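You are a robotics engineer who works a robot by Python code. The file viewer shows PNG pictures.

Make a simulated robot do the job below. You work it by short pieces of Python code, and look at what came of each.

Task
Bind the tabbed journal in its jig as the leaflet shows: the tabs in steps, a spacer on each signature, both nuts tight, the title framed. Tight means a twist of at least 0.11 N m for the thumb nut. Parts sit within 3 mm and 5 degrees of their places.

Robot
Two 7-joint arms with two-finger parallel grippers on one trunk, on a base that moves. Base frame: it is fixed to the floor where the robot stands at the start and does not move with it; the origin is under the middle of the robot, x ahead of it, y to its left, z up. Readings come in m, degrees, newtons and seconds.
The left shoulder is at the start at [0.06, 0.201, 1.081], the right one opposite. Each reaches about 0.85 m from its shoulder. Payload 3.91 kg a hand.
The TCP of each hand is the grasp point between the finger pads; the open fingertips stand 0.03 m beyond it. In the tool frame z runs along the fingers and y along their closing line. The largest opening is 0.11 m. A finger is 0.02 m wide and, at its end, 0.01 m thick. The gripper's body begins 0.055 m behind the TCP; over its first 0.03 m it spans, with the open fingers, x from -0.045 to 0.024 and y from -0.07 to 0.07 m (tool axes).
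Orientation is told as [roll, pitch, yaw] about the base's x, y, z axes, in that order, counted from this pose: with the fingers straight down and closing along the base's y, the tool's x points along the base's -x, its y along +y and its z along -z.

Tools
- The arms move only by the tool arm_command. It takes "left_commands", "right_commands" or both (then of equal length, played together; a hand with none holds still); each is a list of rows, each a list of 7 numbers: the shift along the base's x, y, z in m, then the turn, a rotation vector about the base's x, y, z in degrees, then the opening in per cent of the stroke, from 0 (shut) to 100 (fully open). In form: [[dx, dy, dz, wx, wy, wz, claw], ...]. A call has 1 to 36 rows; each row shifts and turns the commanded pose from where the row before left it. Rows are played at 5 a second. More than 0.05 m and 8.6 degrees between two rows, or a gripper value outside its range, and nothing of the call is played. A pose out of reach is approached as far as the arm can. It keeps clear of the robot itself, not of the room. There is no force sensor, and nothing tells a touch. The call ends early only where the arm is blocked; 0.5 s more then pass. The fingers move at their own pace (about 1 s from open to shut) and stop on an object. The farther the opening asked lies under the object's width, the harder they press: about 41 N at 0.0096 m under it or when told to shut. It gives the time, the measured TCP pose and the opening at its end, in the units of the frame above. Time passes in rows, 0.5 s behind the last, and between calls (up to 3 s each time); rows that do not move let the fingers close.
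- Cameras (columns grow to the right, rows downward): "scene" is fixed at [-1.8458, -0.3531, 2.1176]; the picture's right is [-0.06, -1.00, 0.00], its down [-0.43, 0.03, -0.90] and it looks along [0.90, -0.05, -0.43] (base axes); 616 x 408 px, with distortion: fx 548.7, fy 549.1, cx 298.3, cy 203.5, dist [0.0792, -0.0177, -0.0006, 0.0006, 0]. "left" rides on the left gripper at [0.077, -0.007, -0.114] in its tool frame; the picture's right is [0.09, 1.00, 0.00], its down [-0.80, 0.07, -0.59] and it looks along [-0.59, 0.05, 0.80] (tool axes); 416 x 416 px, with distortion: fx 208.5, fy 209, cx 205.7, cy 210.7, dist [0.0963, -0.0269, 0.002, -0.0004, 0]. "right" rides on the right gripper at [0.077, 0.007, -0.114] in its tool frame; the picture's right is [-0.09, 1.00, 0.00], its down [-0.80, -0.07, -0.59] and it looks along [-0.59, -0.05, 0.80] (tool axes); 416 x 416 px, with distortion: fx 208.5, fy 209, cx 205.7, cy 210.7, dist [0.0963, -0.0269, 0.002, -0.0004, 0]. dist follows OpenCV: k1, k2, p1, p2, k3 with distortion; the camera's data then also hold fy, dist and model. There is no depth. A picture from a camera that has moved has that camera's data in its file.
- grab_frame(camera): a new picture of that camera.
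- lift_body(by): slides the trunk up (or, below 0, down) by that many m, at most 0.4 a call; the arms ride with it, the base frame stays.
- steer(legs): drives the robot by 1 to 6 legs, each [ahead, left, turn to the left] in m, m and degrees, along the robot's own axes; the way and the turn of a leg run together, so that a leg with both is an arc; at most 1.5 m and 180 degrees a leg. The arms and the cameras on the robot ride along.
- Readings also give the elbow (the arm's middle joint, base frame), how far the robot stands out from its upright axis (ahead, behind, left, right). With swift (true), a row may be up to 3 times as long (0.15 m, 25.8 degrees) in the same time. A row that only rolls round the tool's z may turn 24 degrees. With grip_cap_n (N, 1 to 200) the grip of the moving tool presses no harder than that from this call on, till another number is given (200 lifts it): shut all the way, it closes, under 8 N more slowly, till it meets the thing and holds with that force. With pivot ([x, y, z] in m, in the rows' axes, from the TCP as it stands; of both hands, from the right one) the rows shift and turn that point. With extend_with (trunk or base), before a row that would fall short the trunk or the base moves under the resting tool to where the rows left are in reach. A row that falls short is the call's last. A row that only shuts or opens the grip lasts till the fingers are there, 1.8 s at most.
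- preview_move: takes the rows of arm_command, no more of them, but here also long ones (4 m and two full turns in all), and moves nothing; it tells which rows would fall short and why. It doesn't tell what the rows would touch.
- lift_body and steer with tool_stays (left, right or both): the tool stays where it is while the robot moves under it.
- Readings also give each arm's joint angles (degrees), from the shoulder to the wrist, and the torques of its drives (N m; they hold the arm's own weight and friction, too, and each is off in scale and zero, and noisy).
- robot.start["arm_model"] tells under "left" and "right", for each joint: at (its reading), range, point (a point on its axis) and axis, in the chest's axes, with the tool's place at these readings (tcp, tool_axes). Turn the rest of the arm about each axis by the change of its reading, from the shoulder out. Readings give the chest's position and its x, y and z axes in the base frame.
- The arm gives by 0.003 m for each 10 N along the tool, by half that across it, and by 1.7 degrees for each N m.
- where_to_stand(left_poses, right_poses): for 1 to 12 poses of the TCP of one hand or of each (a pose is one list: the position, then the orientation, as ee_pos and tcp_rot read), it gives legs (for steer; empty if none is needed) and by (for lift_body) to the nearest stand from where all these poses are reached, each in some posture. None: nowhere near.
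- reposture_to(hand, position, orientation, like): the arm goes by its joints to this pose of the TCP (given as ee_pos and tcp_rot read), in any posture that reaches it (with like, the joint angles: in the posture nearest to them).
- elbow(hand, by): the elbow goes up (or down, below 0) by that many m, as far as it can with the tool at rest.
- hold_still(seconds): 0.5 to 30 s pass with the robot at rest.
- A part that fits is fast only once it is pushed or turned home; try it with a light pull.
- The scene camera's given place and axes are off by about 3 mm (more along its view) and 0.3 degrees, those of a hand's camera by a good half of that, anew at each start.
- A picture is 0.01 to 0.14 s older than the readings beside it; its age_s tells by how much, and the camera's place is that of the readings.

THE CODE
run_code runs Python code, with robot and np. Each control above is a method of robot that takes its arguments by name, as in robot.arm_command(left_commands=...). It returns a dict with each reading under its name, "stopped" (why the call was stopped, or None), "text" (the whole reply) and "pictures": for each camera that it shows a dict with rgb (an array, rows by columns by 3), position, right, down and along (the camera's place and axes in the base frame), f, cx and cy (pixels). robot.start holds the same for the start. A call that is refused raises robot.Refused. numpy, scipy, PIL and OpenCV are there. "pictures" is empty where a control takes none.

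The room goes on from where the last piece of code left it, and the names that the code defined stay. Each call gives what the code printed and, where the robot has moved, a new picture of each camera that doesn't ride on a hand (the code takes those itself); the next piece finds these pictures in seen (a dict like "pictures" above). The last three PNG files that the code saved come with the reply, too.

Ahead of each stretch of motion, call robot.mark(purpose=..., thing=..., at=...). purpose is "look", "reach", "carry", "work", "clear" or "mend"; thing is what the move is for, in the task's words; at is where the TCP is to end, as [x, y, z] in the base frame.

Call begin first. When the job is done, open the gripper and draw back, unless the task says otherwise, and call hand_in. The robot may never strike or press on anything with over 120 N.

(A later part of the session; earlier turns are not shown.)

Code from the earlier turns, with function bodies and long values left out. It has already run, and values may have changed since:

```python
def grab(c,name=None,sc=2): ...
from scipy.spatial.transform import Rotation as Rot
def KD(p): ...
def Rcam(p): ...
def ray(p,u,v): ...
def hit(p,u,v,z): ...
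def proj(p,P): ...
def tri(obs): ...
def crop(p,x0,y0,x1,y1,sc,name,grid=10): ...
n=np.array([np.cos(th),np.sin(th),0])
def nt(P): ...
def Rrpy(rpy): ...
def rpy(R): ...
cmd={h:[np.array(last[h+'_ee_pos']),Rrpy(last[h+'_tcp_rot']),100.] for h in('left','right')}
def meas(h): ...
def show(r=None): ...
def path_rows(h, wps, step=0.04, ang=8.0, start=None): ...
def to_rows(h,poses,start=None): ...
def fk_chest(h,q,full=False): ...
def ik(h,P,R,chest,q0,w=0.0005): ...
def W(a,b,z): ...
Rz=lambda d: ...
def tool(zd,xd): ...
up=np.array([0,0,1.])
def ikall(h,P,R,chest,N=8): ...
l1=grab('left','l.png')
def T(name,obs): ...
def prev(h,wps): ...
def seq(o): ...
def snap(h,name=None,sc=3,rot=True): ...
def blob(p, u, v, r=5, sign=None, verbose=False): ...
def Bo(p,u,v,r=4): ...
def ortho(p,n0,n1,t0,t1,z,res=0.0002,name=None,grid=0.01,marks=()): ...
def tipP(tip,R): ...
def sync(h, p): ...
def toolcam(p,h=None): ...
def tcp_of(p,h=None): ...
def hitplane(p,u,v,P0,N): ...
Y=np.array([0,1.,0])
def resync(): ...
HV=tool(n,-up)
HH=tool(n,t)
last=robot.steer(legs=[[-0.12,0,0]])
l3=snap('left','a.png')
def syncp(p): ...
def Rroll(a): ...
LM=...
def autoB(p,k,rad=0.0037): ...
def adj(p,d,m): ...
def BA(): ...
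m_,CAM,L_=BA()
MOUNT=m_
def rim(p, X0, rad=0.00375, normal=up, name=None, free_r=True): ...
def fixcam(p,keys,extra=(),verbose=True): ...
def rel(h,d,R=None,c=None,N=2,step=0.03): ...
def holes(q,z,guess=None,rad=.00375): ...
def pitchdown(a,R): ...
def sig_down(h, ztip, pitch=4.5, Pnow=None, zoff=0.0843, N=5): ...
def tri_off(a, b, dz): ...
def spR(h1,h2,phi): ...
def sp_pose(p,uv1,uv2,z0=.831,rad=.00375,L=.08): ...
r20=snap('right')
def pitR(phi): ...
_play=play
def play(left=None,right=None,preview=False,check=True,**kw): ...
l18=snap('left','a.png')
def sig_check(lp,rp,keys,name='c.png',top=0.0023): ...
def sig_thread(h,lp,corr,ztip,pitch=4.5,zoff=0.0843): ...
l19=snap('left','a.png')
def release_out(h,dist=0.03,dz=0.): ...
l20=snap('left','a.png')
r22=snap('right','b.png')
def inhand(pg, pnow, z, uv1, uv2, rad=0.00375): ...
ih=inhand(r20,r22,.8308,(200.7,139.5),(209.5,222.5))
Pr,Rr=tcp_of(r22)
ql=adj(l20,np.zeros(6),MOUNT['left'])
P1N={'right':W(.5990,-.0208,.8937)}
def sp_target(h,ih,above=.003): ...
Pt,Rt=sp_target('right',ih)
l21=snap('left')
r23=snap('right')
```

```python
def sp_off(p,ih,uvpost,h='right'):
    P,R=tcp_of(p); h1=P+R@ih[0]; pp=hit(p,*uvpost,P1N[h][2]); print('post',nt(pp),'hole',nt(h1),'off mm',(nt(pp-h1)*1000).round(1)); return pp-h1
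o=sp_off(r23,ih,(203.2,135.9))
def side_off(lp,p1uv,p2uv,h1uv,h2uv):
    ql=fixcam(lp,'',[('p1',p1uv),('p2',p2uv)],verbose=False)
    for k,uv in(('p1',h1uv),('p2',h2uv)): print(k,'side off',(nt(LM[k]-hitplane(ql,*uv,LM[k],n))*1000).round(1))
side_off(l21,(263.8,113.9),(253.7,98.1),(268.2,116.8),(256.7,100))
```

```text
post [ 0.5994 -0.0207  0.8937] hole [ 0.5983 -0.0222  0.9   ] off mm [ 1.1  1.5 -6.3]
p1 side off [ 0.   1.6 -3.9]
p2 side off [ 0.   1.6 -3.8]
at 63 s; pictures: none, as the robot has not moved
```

```python
play(right=rel('right',W(.0011,.0014,-.0025)))
l22=snap('left'); r24=snap('right')
crop(l22,230,70,320,140,11,'b.png',5);crop(r24,180,120,230,160,14,'a.png',5)
print(nt(tcp_of(r24)[0]-Pt))
```

```text
t 63.8 stopped None
left [ 0.4777 -0.2255  0.858 ] [85.5, 0.0, -108.7] open 0.0095 err mm [-1.1  0.5 -0.5] deg [0. 0. 0.] 
   q [-68.6, 93.5, -25.5, 116.1, 58.7, -75.4, -72.4] tq [-2.16, -15.43, -2.63, 0.5, 0.35, -1.2, 0.02]
right [ 0.5885 -0.2202  0.9274] [0.0, -7.9, -18.8] open 0.0192 err mm [-1.5  1.   2.5] deg [0.   0.01 0.05] 
   q [-5.2, 65.3, 40.5, 74.5, -64.7, 69.3, 61.6] tq [-6.44, -16.56, 4.8, -3.51, -0.01, 0.07, 0.04]
[ 0.0011  0.0015 -0.0014]
at 64 s; pictures: scene, b.png, a.png
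```

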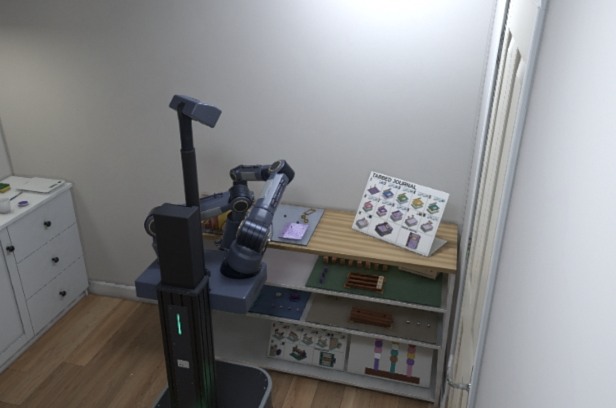

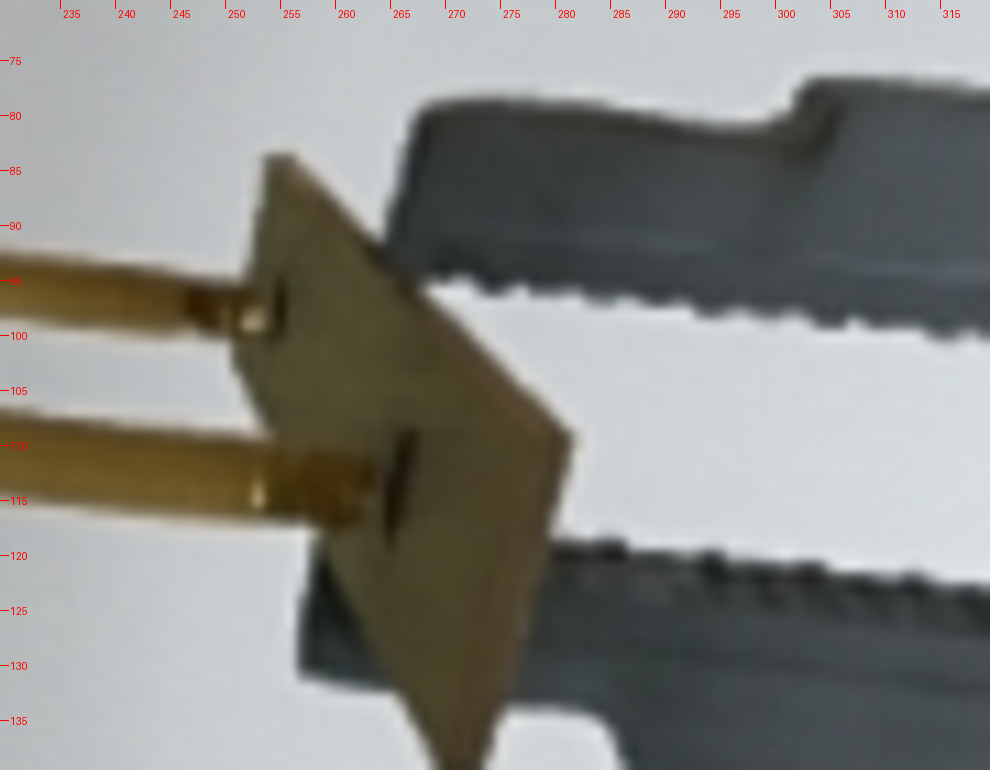

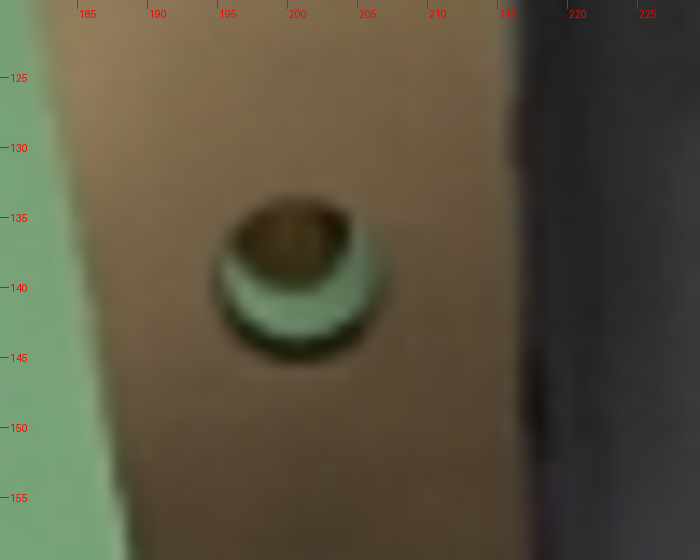

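```python
o=sp_off(r24,ih,(200.2,136.1)); o[2]=0
def sp_down(h,o,dist):
    P=cmd[h][0]+o
    return path_rows(h,[(P-up*.001,None,None,1),(P-up*.008,None,None,3),(P-up*(dist-.004),None,None,3),(P-up*dist,None,None,1)])
play(right=sp_down('right',o*.7,.0485))
l23=snap('left','a.png'); r25=snap('right','b.png'); print(nt(tcp_of(r25)[0]))
```

```text
post [ 0.6001 -0.0198  0.8937] hole [ 0.6001 -0.0193  0.8977] off mm [-0.1 -0.4 -4. ]
t 65.6 stopped None
left [ 0.4778 -0.2255  0.858 ] [85.5, 0.0, -108.7] open 0.0095 err mm [-1.   0.5 -0.5] deg [0. 0. 0.] 
   q [-68.6, 93.5, -25.5, 116.1, 58.7, -75.4, -72.4] tq [-2.31, -15.09, -2.75, 0.37, 0.31, -1.2, 0.03]
right [ 0.5893 -0.2186  0.8786] [-0.1, -7.9, -18.8] open 0.0192 err mm [-0.5  2.9  2.2] deg [-0.09  0.04  0.03] 
   q [-4.8, 69.2, 37.1, 75.3, -67.1, 64.0, 63.3] tq [-6.32, -17.25, 4.99, -3.01, -0.13, -0.1, 0.12]
[ 0.6299 -0.0198  0.878 ]
at 66 s; pictures: scene, a.png, b.png
```

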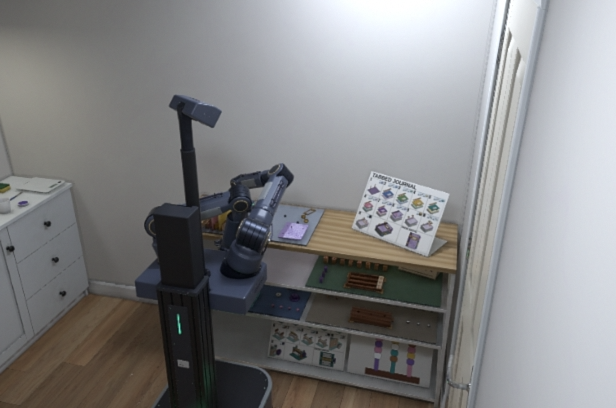

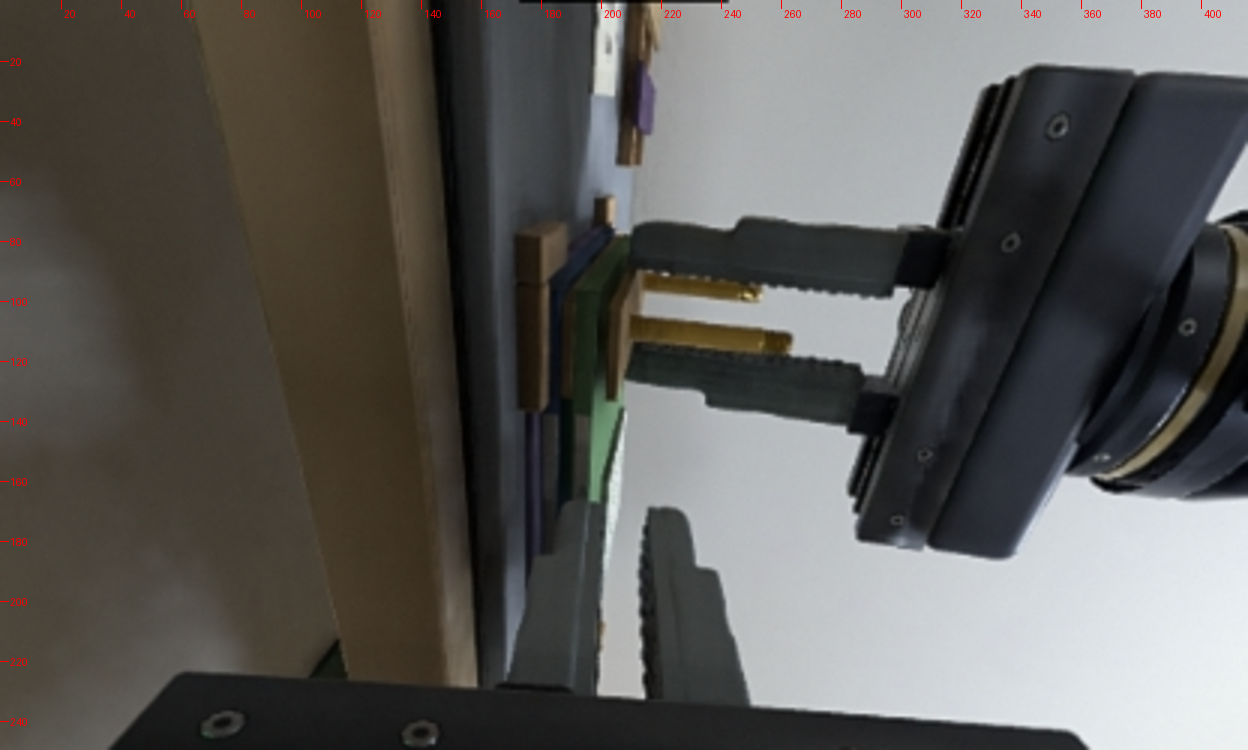

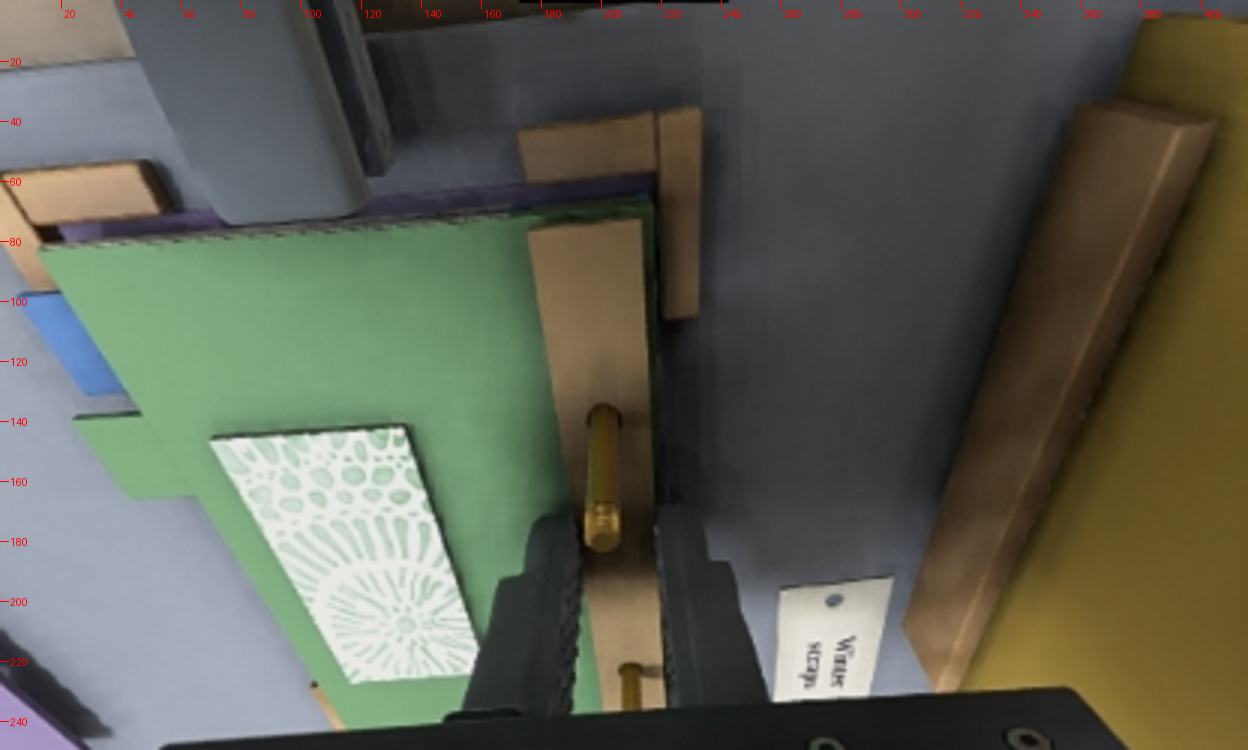

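```python
def sp_release(h,dz=.0015):
    P=cmd[h][0]
    robot.mark(purpose='clear',thing='spacer',at=(P+up*.02).round(3).tolist())
    play(**{h:path_rows(h,[(P-up*dz,None,0,1),(P-up*dz,None,27,3),(P+up*.02,None,27)])},quiet=True)
sp_release('right')
l24=snap('left'); crop(l24,160,50,300,190,7,'c.png',10)
def slerp(Ra,Rb,f): return Rot.from_rotvec(Rot.from_matrix(Rb@Ra.T).as_rotvec()*f).as_matrix()@Ra
R4,d4=spR(LM['s41'].copy(),LM['s42'].copy(),15); g4=(LM['s41']+LM['s42'])/2-.002*d4; g4[2]=.8305
P=cmd['right'][0]; RL=cmd['left'][1]
pr1=path_rows('right',[(P+W(0,-.07,.05),None,20),(W(.59,-.25,1.0),pitR(45),20),(W(.53,-.25,.95),HV,20)],step=.045)
pl1=path_rows('left',[(cmd['left'][0],None,8,3),(W(.52,-.03,.95),slerp(RL,R4,.2),26),(W(.60,.0,1.03),slerp(RL,R4,.6),26),(W(.74,-.015,.98),R4,26),(tipP(g4-.022*R4[:,2],R4),R4,26,3)],step=.045)
print(len(pr1),len(pl1))
pr2=path_rows('right',[(W(.53,-.25,.95),HV,20,max(1,len(pl1)-len(pr1)-8)),(W(.511,-.05,.90),HV,20),(W(.512,.0795,.887),HV,20,4)],start=pr1[-1],step=.045)
print(len(pr1+pr2))
play(left=pl1+path_rows('left',[(tipP(g4,R4),R4,26)],start=pl1[-1]),right=pr1+pr2,preview=True)
```

```text
13 21
23
right hand would fall short: row 11, 12, 13 (row 11: joint 5 at its end (1 is at the shoulder); short by 0.012 m and 7.0 degrees; the last pose is in reach with the trunk moved by -0.15 m; with extend_with the robot looks for a place from which the rows are in reach)
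at 67 s; pictures: scene, c.png
```

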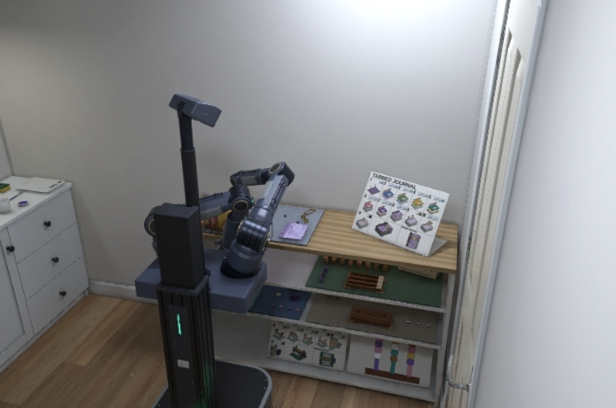

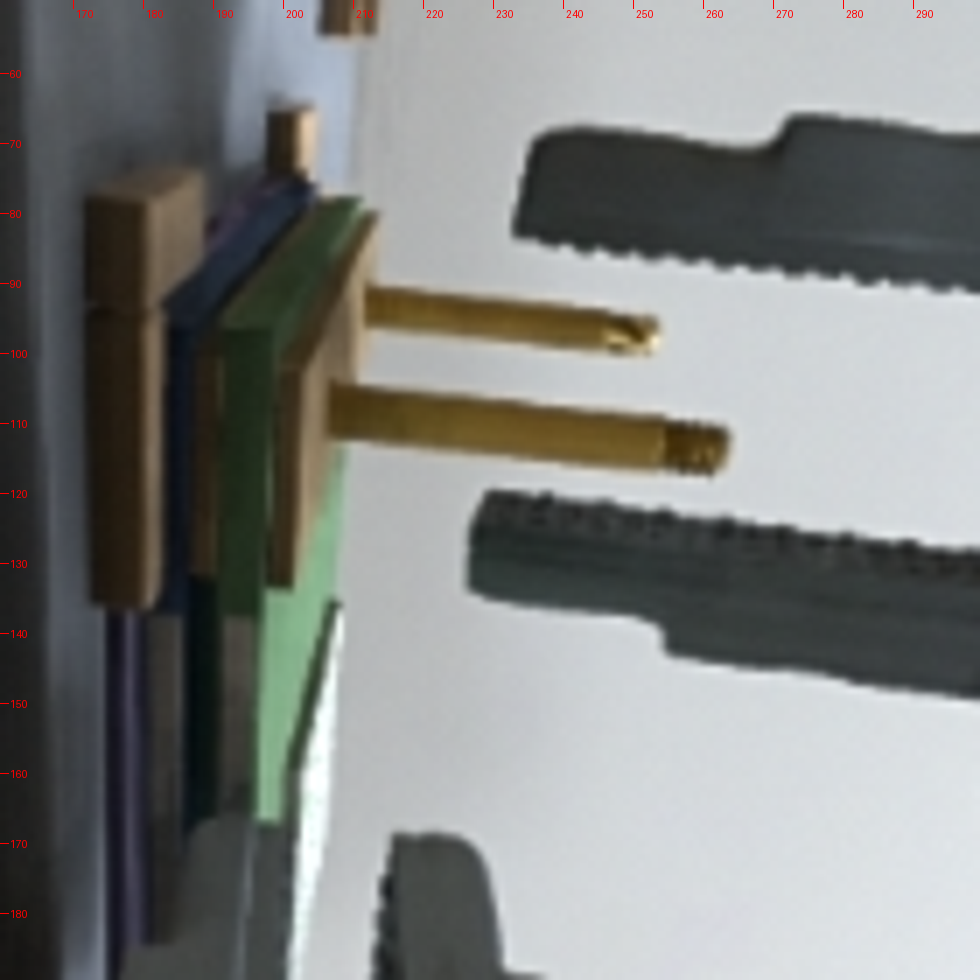

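```python
import io,contextlib
def ok(left=None,right=None):
    with contextlib.redirect_stdout(io.StringIO()): r=_play(left,right,preview=True)
    return r['text'][:150]
end=path_rows('left',[(tipP(g4,R4),R4,26)],start=pl1[-1])
for tt in(-.25,-.15):
  for psi in(-20,0,20,35,50):
    pr1=path_rows('right',[(P+W(0,-.07,.05),None,20),(W(.59,tt,1.0),Rz(psi)@pitR(40),20),(W(.54,tt,.98),Rz(psi)@pitR(80),20),(W(.511,-.05,.90),HV,20),(W(.512,.0795,.887),HV,20,4)],step=.045)
    print(tt,psi,len(pr1),ok(pl1+end,pr1))
```

```text
-0.25 -20 21 every row is in reach
-0.25 0 21 right hand would fall short: row 11, 12, 13, 14, 15, 16 (row 11: joint 5 at its end (1 is at the shoulder); short by 0.004 m and 3.0 degrees; the last
-0.25 20 21 every row is in reach
-0.25 35 22 every row is in reach
-0.25 50 26 every row is in reach
-0.15 -20 19 left hand would fall short: row 8, 9 (row 8: the arm would meet the other arm; short by 0.004 m and 1.0 degrees; the last pose is in reach with the tr
-0.15 0 19 every row is in reach
-0.15 20 19 right hand would fall short: row 11, 12, 13, 14, 15, 16, 17, 18, 19 (row 11: joint 5 at its end (1 is at the shoulder); short by 0.003 m and 2.0 degre
-0.15 35 22 every row is in reach
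-0.15 50 26 every row is in reach
at 67 s; pictures: scene
```

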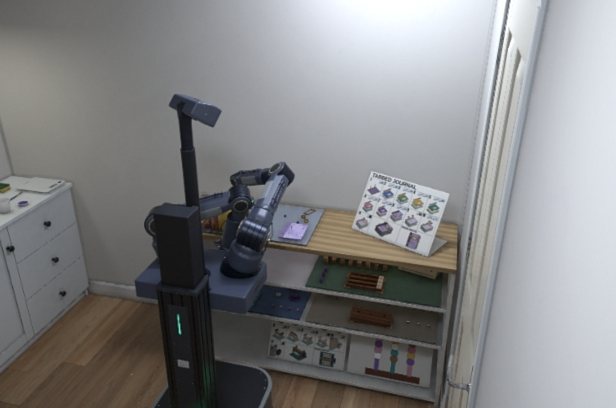

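```python
def later(tt): return [(W(.541,tt,.8825),HV,20),(W(.55,tt,1.012),HV,20),(W(.556,.04,1.0),Rroll(65),20),(W(.5556,-.061,.90),HH,20),(W(.526,-.061,.865),pitchdown(4.5,HH),20),(W(.511,.0,.89),Rroll(70),20),(W(.511,.2236,.887),HV,20)]
def okraw(left,right):
    N=max(len(left),len(right)); left=left+[left[-1]]*(N-len(left)); right=right+[right[-1]]*(N-len(right))
    return robot.preview_move(left_commands=to_rows('left',left),right_commands=to_rows('right',right))['text'][:200]
for tt,psi in((-.25,-20),(-.25,20),(-.25,35),(-.15,0),(-.15,35),(-.2,35)):
    pr1=path_rows('right',[(P+W(0,-.07,.05),None,20),(W(.59,tt,1.0),Rz(psi)@pitR(40),20),(W(.54,tt,.98),Rz(psi)@pitR(80),20),(W(.511,-.05,.90),HV,20),(W(.512,.0795,.887),HV,20,4)],step=.045)
    L=pl1+end+[(W(.72,-.06,.99),pitR(15),0),(W(.68,-.105,.99),pitR(15),0)]; pr1=pr1+[pr1[-1]]*(len(L)-len(pr1))
    print(tt,psi,len(pr1),okraw(L,pr1+later(.0795)+later(.2236)[:5]))
```

```text
-0.25 -20 24 right hand would fall short: row 27, 28, 29, 30, 31, 34, 35, 36 (row 27: joint 5, 7 at its end (1 is at the shoulder); short by 0.008 m and 12.0 degrees; the last pose is in reach with the trunk moved
-0.25 20 24 every row is in reach
-0.25 35 24 every row is in reach
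-0.15 0 24 right hand would fall short: row 27, 28, 29, 30, 31, 34, 35, 36 (row 27: joint 5, 7 at its end (1 is at the shoulder); short by 0.009 m and 12.0 degrees; the last pose is in reach with the trunk moved
-0.15 35 24 every row is in reach
-0.2 35 24 every row is in reach
at 67 s; pictures: scene
```

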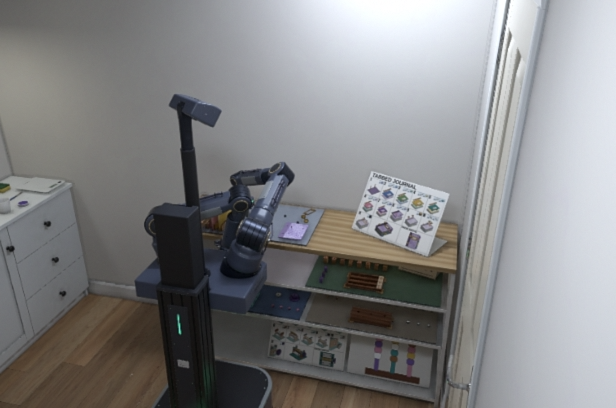

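```python
tt,psi=-.2,35
pr1=path_rows('right',[(P+W(0,-.07,.05),None,20),(W(.59,tt,1.0),Rz(psi)@pitR(40),20),(W(.54,tt,.98),Rz(psi)@pitR(80),20),(W(.511,-.05,.90),HV,20),(W(.512,.0795,.887),HV,20,4)],step=.045)
robot.mark(purpose='reach',thing='yellow signature and spacer',at=W(.541,.0795,.8825).round(3).tolist())
play(left=pl1,right=pr1)
l25=snap('left','a.png'); r26=snap('right','b.png')
print(nt(tcp_of(l25)[0]),nt(tcp_of(r26)[0]),last['left_elbow'],last['right_elbow'])
```

```text
t 74.0 stopped None
left [ 0.751  -0.2803  0.8815] [0.2, -15.1, -24.6] open 0.0287 err mm [ 1.9 -0.8  0.8] deg [ 0.13 -0.17  0.01] 
   q [-10.3, 81.6, 18.5, 30.1, 135.4, -63.4, -158.3] tq [-7.0, -21.35, 2.47, -5.77, -0.08, 0.18, 0.04]
right [ 0.5105 -0.0874  0.8893] [-94.4, -89.8, 75.8] open 0.0221 err mm [0.  1.5 2.3] deg [-0.19  0.05  0.1 ] 
   q [0.2, 118.2, 53.7, 100.3, -25.3, -115.4, -81.9] tq [-4.32, -11.54, 5.32, 2.7, -0.98, -0.14, 0.07]
[ 0.801  -0.0241  0.8815] [0.5115 0.0811 0.8882] [0.4792, -0.044, 1.1493] [0.3505, -0.3295, 0.9301]
at 74 s; pictures: scene, a.png, b.png
```

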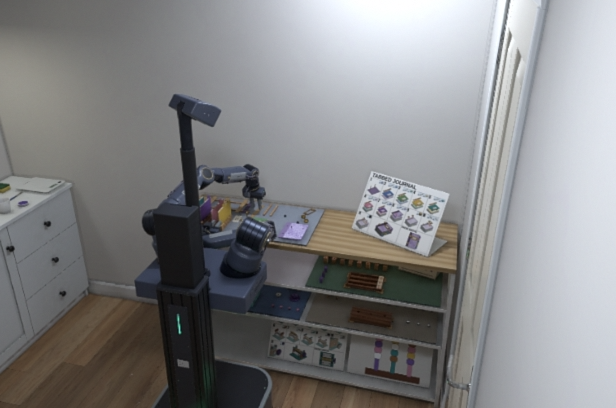

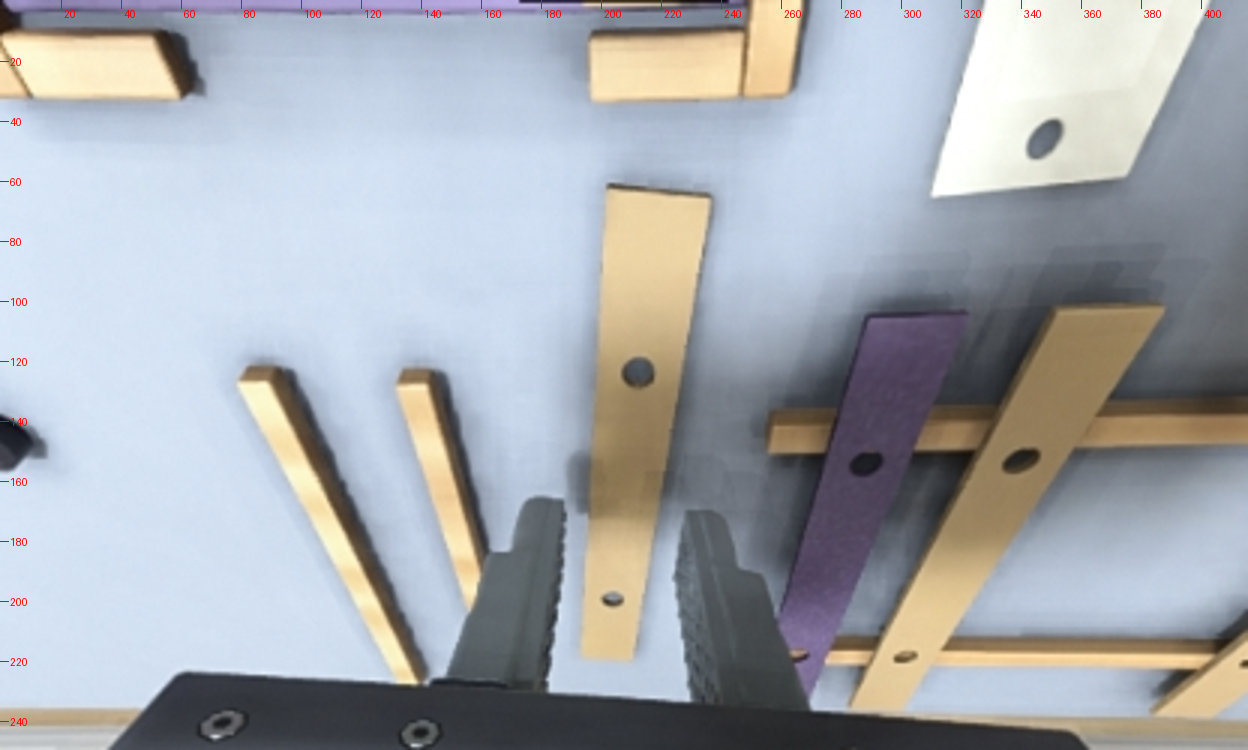

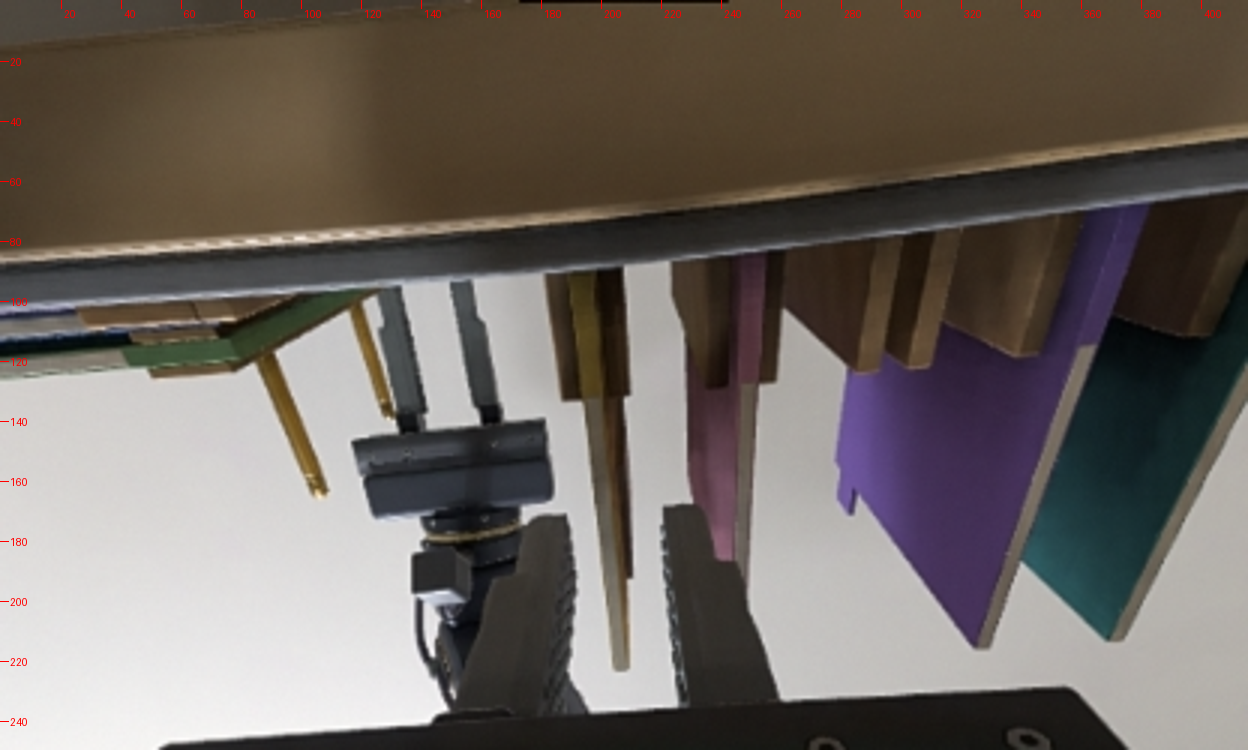

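```python
a,b=sp_pose(l25,(212.3,123.5),(203.7,199)); print(nt(a),nt(b))
print([nt(hitplane(r26,u,v,.549*n,n)) for u,v in((194,132.3),(200.8,132),(203.7,222.7),(208.7,222.5))])
print('pink',nt(hitplane(r26,248.6,127,.549*n,n)),'purple top',nt(hitplane(r26,327.5,215.5,.549*n,n)))
T('purple top',[(r26,327.5,215.5),(l3,266.8,143),(l1,130,42.5)])
T('p1',[(r26,106.3,164.6),(CAM['l6'],187,104.9)]); print(proj(r26,[LM['p1'],LM['p2']]))
for k,uv1,uv2 in(('st',(288.3,154),(265,218)),('s3',(339.7,153.2),(301.3,218.5))):
    x,y=sp_pose(l25,uv1,uv2,.838); print(k,nt(x),nt(y))
```

```text
[ 0.7751 -0.0203  0.8312] [ 0.8547 -0.0283  0.8312]
[array([0.549 , 0.0759, 0.854 ]), array([0.549 , 0.0807, 0.8541]), array([0.549 , 0.0752, 0.9364]), array([0.549 , 0.0799, 0.9366])]
pink [0.549  0.1138 0.8538] purple top [0.549  0.1861 0.9369]
purple top [0.5493 0.1872 0.9379] [array([0.87, 0.59]), array([ 0.64, -0.82]), array([-0.71,  0.48])]
p1 [ 0.6008 -0.0207  0.8942] [array([0.7 , 0.27]), array([-0.61,  0.85])]
[[107.5173 165.5645]
 [129.9058 139.9216]]
st [0.7953 0.0363 0.8389] [0.8753 0.0369 0.8389]
s3 [0.7953 0.0724 0.8388] [0.8753 0.0725 0.8388]
at 74 s; pictures: none, as the robot has not moved
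```

```python
syncp(l25);syncp(r26)
R4,d4=spR(a.copy(),b.copy(),15); g4=(a+b)/2-.000*d4; g4[2]=.8292
PR=W(.541,.0781,.8818)
play(right=path_rows('right',[(W(.525,.0781,.883),HV,20,2),(PR,HV,20,2)]),left=path_rows('left',[(tipP(g4-.006*R4[:,2],R4),R4,26,2),(tipP(g4,R4),R4,26,2)]))
l26=snap('left'); r27=snap('right')
print(nt(tcp_of(l26)[0]),nt(cmd['left'][0]),nt(tcp_of(r27)[0]))
a,b=sp_pose(l26,*proj(l26,[a,b])); print(nt(a),nt(b))
crop(l26,150,50,260,245,5,'a.png');crop(r27,160,100,250,235,6,'b.png')
```

```text
t 75.2 stopped None
left [ 0.7537 -0.2807  0.8607] [0.0, -14.9, -24.7] open 0.0282 err mm [-3.3  0.4  2.5] deg [ 0.04  0.09 -0.29] 
   q [-10.0, 85.4, 18.9, 25.5, 135.3, -63.6, -160.1] tq [-6.19, -18.67, 1.92, -5.06, -0.09, 0.57, 0.06]
right [ 0.5356 -0.0997  0.883 ] [-127.0, -89.8, 108.3] open 0.0221 err mm [-1.9 -0.2  1.2] deg [-0.19 -0.06 -0.  ] 
   q [-0.2, 113.8, 51.0, 97.4, -19.9, -111.8, -76.3] tq [-4.19, -11.98, 5.78, 2.45, -0.91, -0.17, 0.06]
[ 0.8067 -0.024   0.8626] [ 0.8072 -0.0235  0.8582] [0.5394 0.0774 0.8816]
[ 0.7759 -0.0213  0.8324] [ 0.8554 -0.0294  0.8324]
at 75 s; pictures: scene, a.png, b.png
```

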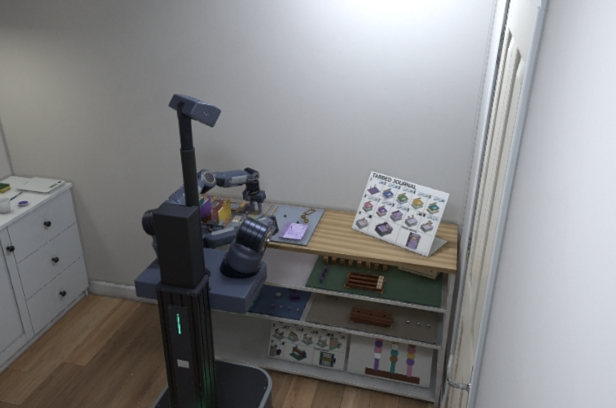

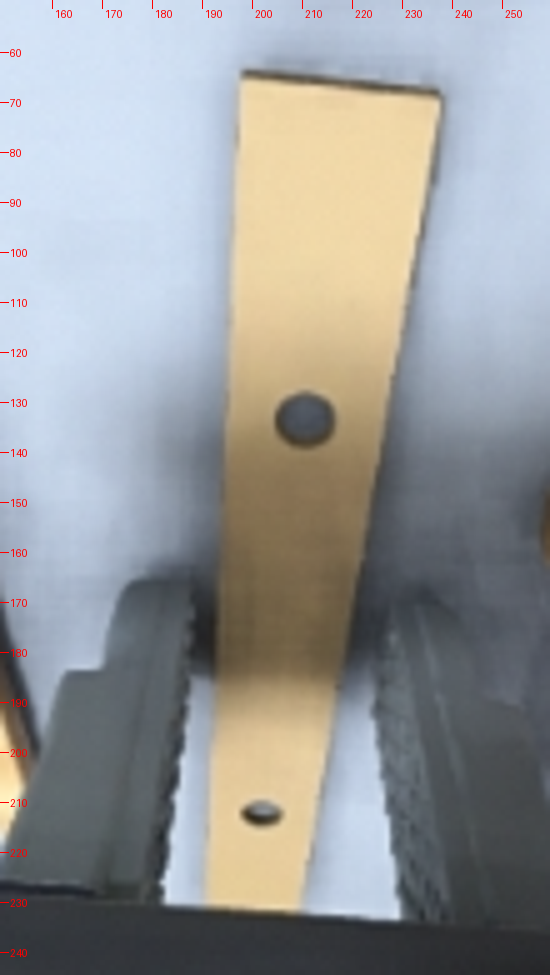

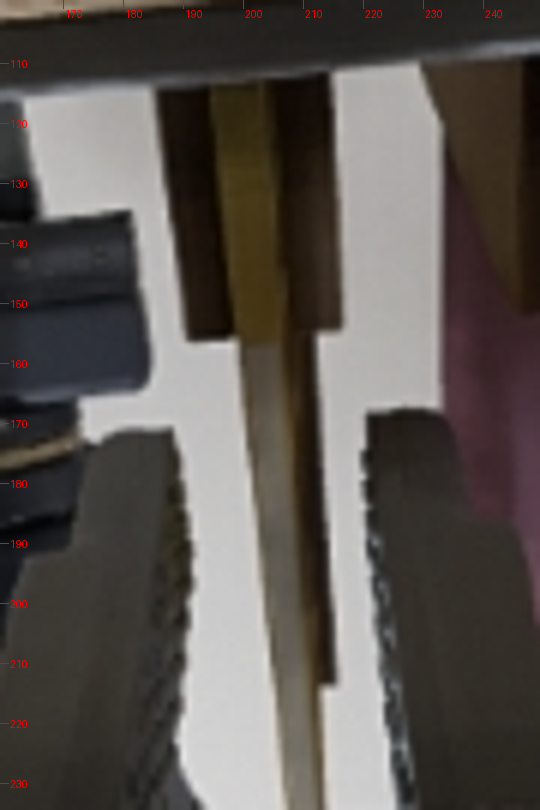

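```python
play(left=[(cmd['left'][0]+up*.0005,R4,0)],right=[(PR,HV,0)],grip_cap_n=30)
l27=snap('left'); r28=snap('right'); print(nt(tcp_of(l27)[0]),nt(tcp_of(r28)[0]))
crop(l27,150,50,260,245,5,'a.png');crop(r28,160,100,250,235,6,'b.png')
a,b=sp_pose(l27,*proj(l27,[a,b])); print(nt(a),nt(b))
```

```text
t 77.0 stopped None
left [ 0.7556 -0.2812  0.8613] [0.0, -14.9, -24.7] open 0.019 err mm [-1.4 -0.1  2.6] deg [ 0.04  0.09 -0.29] 
   q [-10.0, 85.6, 19.0, 25.2, 135.3, -63.7, -160.3] tq [-5.76, -18.3, 1.95, -3.97, 0.07, 0.04, 0.08]
right [ 0.5352 -0.0995  0.8832] [66.8, -89.7, -85.4] open 0.0037 err mm [-2.3 -0.   1.4] deg [0.3  0.02 0.1 ] 
   q [0.0, 113.8, 51.1, 97.7, -19.9, -111.7, -76.0] tq [-3.25, -12.1, 5.01, 1.87, -0.48, -0.71, 0.05]
[ 0.8059 -0.0255  0.8623] [0.5394 0.0772 0.8811]
[ 0.7746 -0.0221  0.8326] [ 0.8542 -0.03    0.8326]
at 77 s; pictures: scene, a.png, b.png
```

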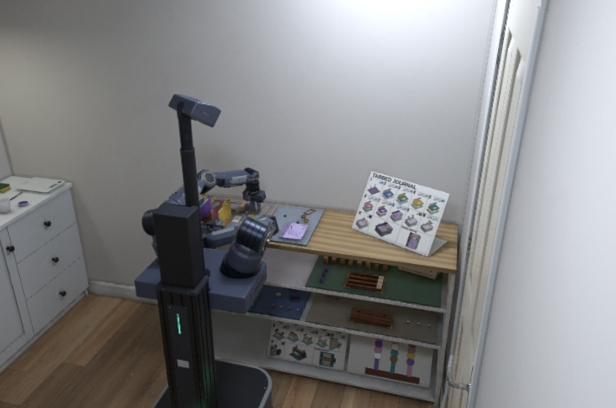

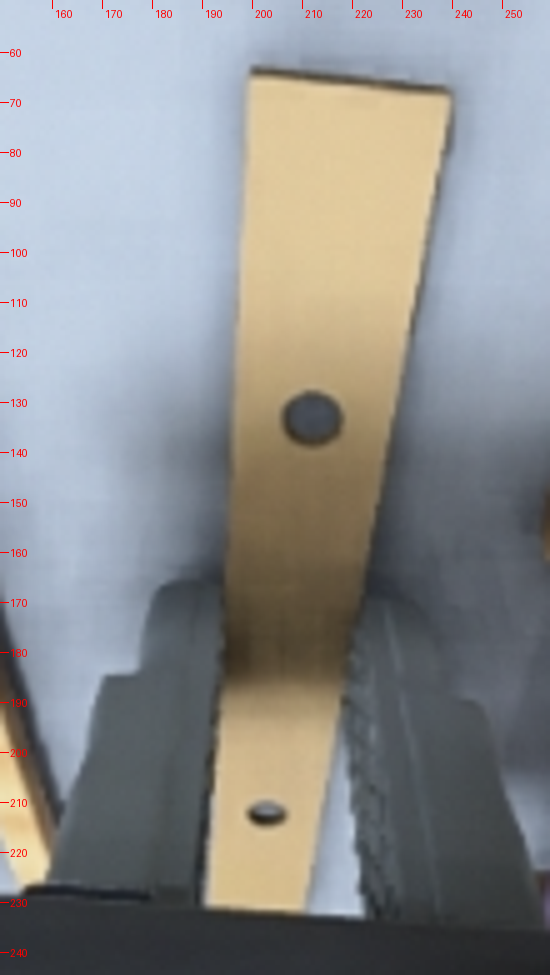

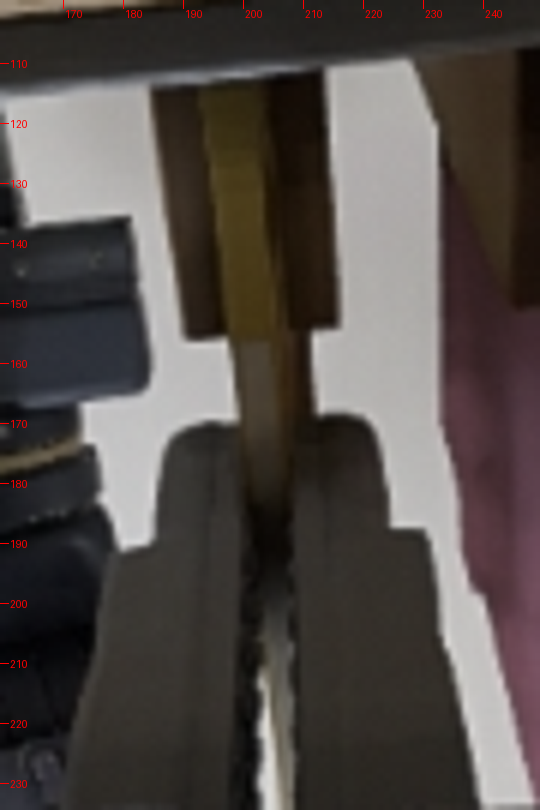

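```python
syncp(l27);syncp(r28)
robot.mark(purpose='carry',thing='yellow signature',at=W(.5547,-.0606,.865).round(3).tolist())
pl=path_rows('left',[(cmd['left'][0]+W(-.003,0,.03),None,0,3),(W(.74,-.14,.975),pitR(15),0,6),(W(.68,-.14,.995),pitR(15),0,5),(W(.672,-.10,.99),pitR(15),0,5)])
pr=path_rows('right',[(cmd['right'][0],HV,0,2),(W(.54,.0775,.91),HV,0,2),(W(.548,.076,.945),HV,0),(W(.555,.02,.955),Rroll(45),0),(W(.5547,-.035,.935),HH,0),(W(.5547,-.058,.916),HH,0),(W(.5547,-.0602,.9025),HH,0,3)],step=0.035)
print(len(pl),len(pr))
play(left=pl,right=pr)
l28=snap('left','a.png'); r29=snap('right','b.png')
print(nt(tcp_of(l28)[0]),nt(tcp_of(r29)[0]),last['left_elbow'],last['right_elbow'])
q,H=sig_check(r29,l28,'c1 c2 k1 k2 st1 s31')
```

```text
19 22
t 82.3 stopped None
left [ 0.6035 -0.3095  0.9858] [0.1, -14.7, -19.0] open 0.019 err mm [-1.   0.7 -4.2] deg [ 0.19  0.25 -0.27] 
   q [-21.5, 58.4, 15.6, 65.2, 136.0, -61.7, -130.2] tq [-5.44, -18.27, 3.3, -5.98, -0.21, 0.15, 0.04]
right [ 0.5074 -0.2343  0.9053] [89.7, -0.5, -108.7] open 0.0037 err mm [1.3 0.6 2.8] deg [-0.38  0.44 -0.  ] 
   q [31.3, 110.7, 50.7, 118.6, -34.9, -101.3, 0.5] tq [-4.73, -9.18, 5.38, 3.44, -1.17, 0.07, 0.1]
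[ 0.6724 -0.0985  0.9871] [ 0.5565 -0.0611  0.9045] [0.4254, -0.0234, 1.2829] [0.2683, -0.4791, 0.9124]
numpy/_core/fromnumeric.py:3860: RuntimeWarning: Mean of empty slice.
  return _methods._mean(a, axis=axis, dtype=dtype,
numpy/_core/_methods.py:136: RuntimeWarning: invalid value encountered in divide
  ret = um.true_divide(
Traceback (most recent call last):
  File "code48", line 6, in sig_check
    q=fixcam(rp,keys); zs=tcp_of(lp)[0][2]+top
  File "code32", line 4, in fixcam
    ob=[(LM[k],autoB(q,k,0.0026 if k[0]=='k' else 0.0037)) for k in keys.split()]+[(LM[k],uv) for k,uv in extra]
               ~~~~~^^^^^^^^^^^^^^^^^^^^^^^^^^^^^^^^^^^^^
  File "code29", line 9, in autoB
    return blob(p,uv[0],uv[1],int(np.ceil(rr+1.3)))
  File "code15", line 12, in blob
    df=np.linalg.norm(w-bg,axis=2); m=np.percentile(df[d<r*0.6],70)
                                      ~~~~~~~~~~~~~^^^^^^^^^^^^^^^^
IndexError: index -1 is out of bounds for axis 0 with size 0
at 82 s; pictures: scene, a.png, b.png
```

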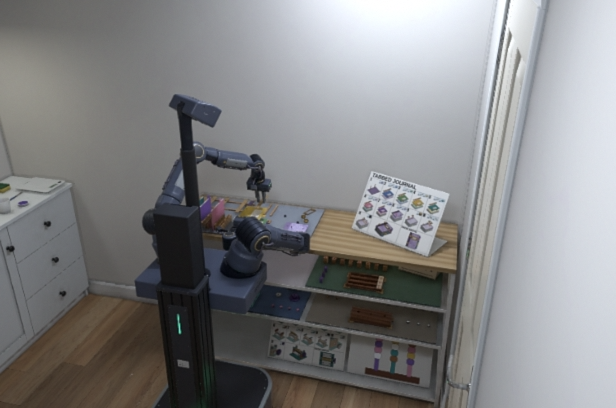

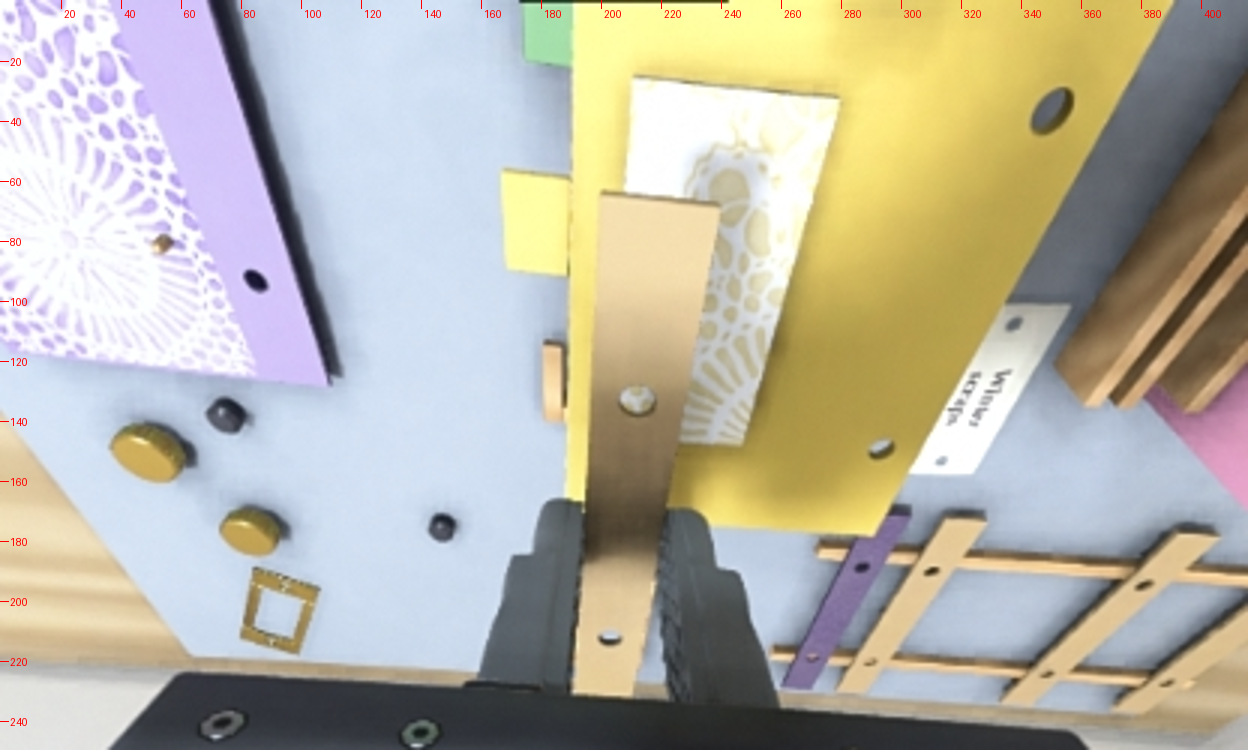

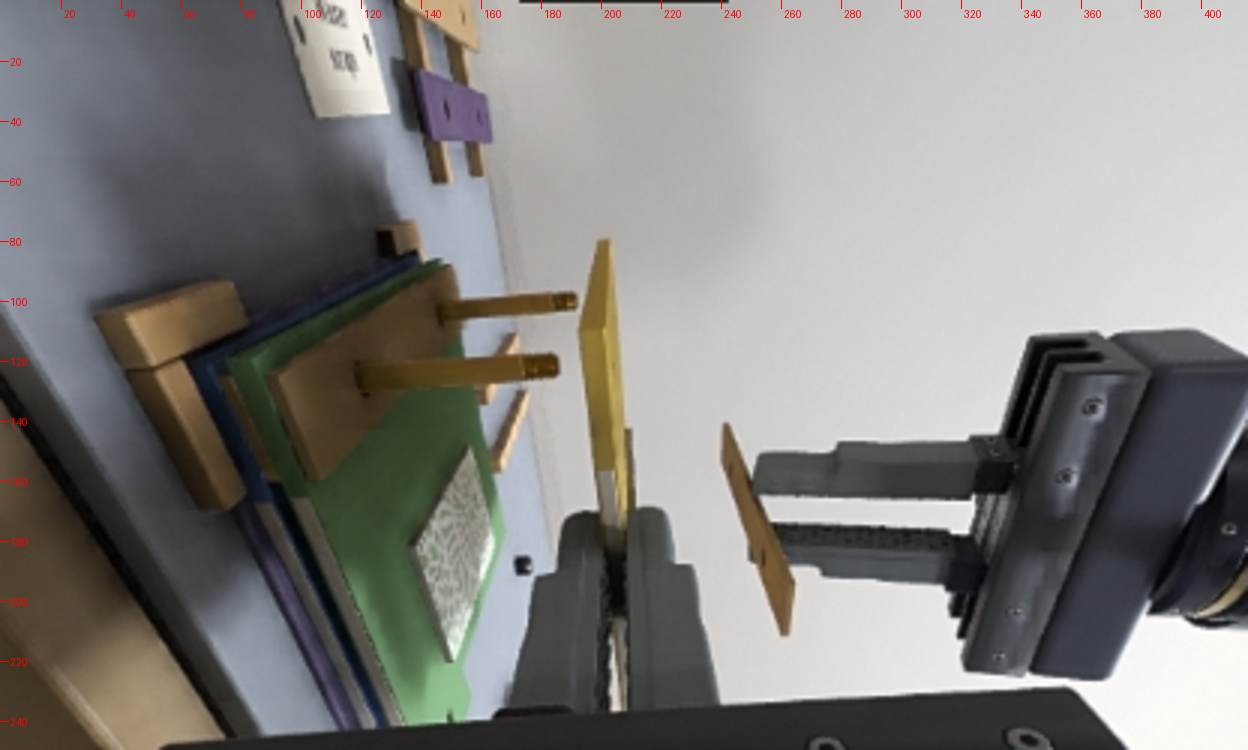

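```python
q,H=sig_check(r29,l28,'c2 k1 k2 st1 s31')
crop(r29,150,70,220,140,12,'a.png',5)
qr=fixcam(r29,'',[('p1',(185.8,121.3)),('p2',(192,99.6))])
print(proj(qr,[LM['p1'],LM['p2']]))
T('far corner',[(qr,202.8,79.3),(q,290.5,178)])
```

```text
fix [-0.3  0.6  1.2 -2.1  0.2  1.9] res [-0.1 -0.1  0.2  0.3 -0.   0.1  0.1 -0.3 -0.   0.1]
p1 hole [ 0.6012 -0.018   0.9068] r 3.78 to post mm [-1.4 -1.9]
p2 hole [ 0.6816 -0.0186  0.9068] r 3.61 to post mm [-1.7 -1.6]
spacing 0.0803
fix [ 0.6  0.4 -0.  -0.2 -0.5  0.8] res [ 0.1 -0.4 -0.1  0.5]
[[185.875  120.8891]
 [191.88   100.1229]]
far corner [ 0.7164 -0.0072  0.9063] [array([ 0.1 , -0.22]), array([-0.19, -0.1 ])]
at 82 s; pictures: c.png, a.png
```

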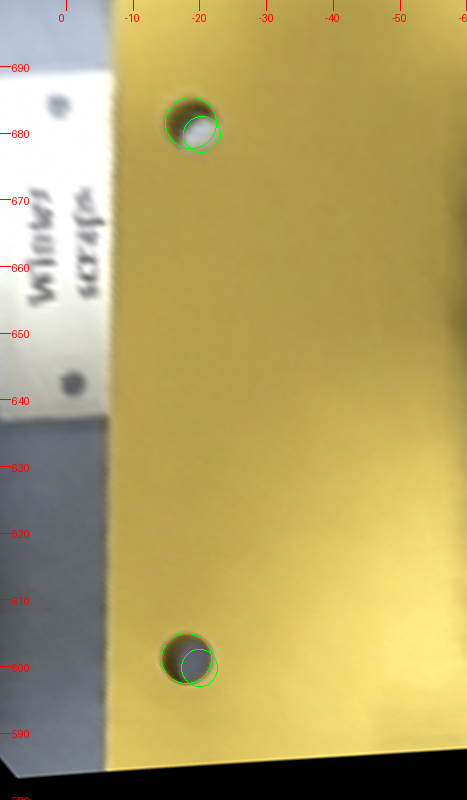

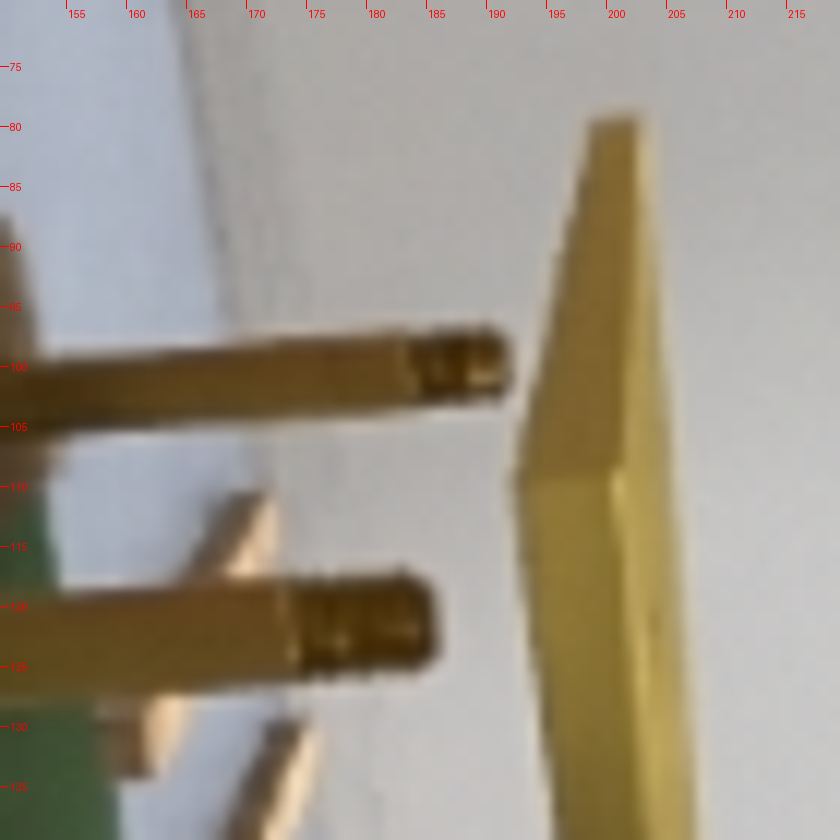

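```python
play(right=rel('right',W(-.0014,-.0015,-.004)))
l29=snap('left'); r30=snap('right'); print(nt(tcp_of(r30)[0]))
q,H=sig_check(r30,l29,'c2 k1 k2 st1 s31')
```

```text
t 83.0 stopped None
left [ 0.6034 -0.3095  0.9858] [0.1, -14.7, -19.0] open 0.019 err mm [-1.1  0.7 -4.2] deg [ 0.19  0.25 -0.27] 
   q [-21.5, 58.4, 15.6, 65.2, 136.0, -61.7, -130.2] tq [-5.44, -18.3, 3.41, -6.12, -0.17, 0.15, 0.07]
right [ 0.505  -0.2364  0.9004] [89.7, -0.5, -108.7] open 0.0037 err mm [ 0.7 -0.6  1.9] deg [-0.38  0.44 -0.  ] 
   q [31.7, 110.8, 49.8, 118.5, -35.5, -101.3, 1.0] tq [-4.22, -9.32, 5.13, 3.66, -1.24, 0.03, 0.13]
[ 0.5526 -0.062   0.9006]
fix [-0.3  0.6  1.2 -2.2  0.3  1.7] res [-0.1 -0.1  0.2  0.3 -0.1  0.1  0.1 -0.3 -0.1  0.1]
p1 hole [ 0.5996 -0.0197  0.9029] r 3.74 to post mm [ 0.3 -0.3]
p2 hole [ 0.6797 -0.0203  0.9029] r 3.72 to post mm [0.1 0. ]
spacing 0.0801
at 83 s; pictures: scene, c.png
```

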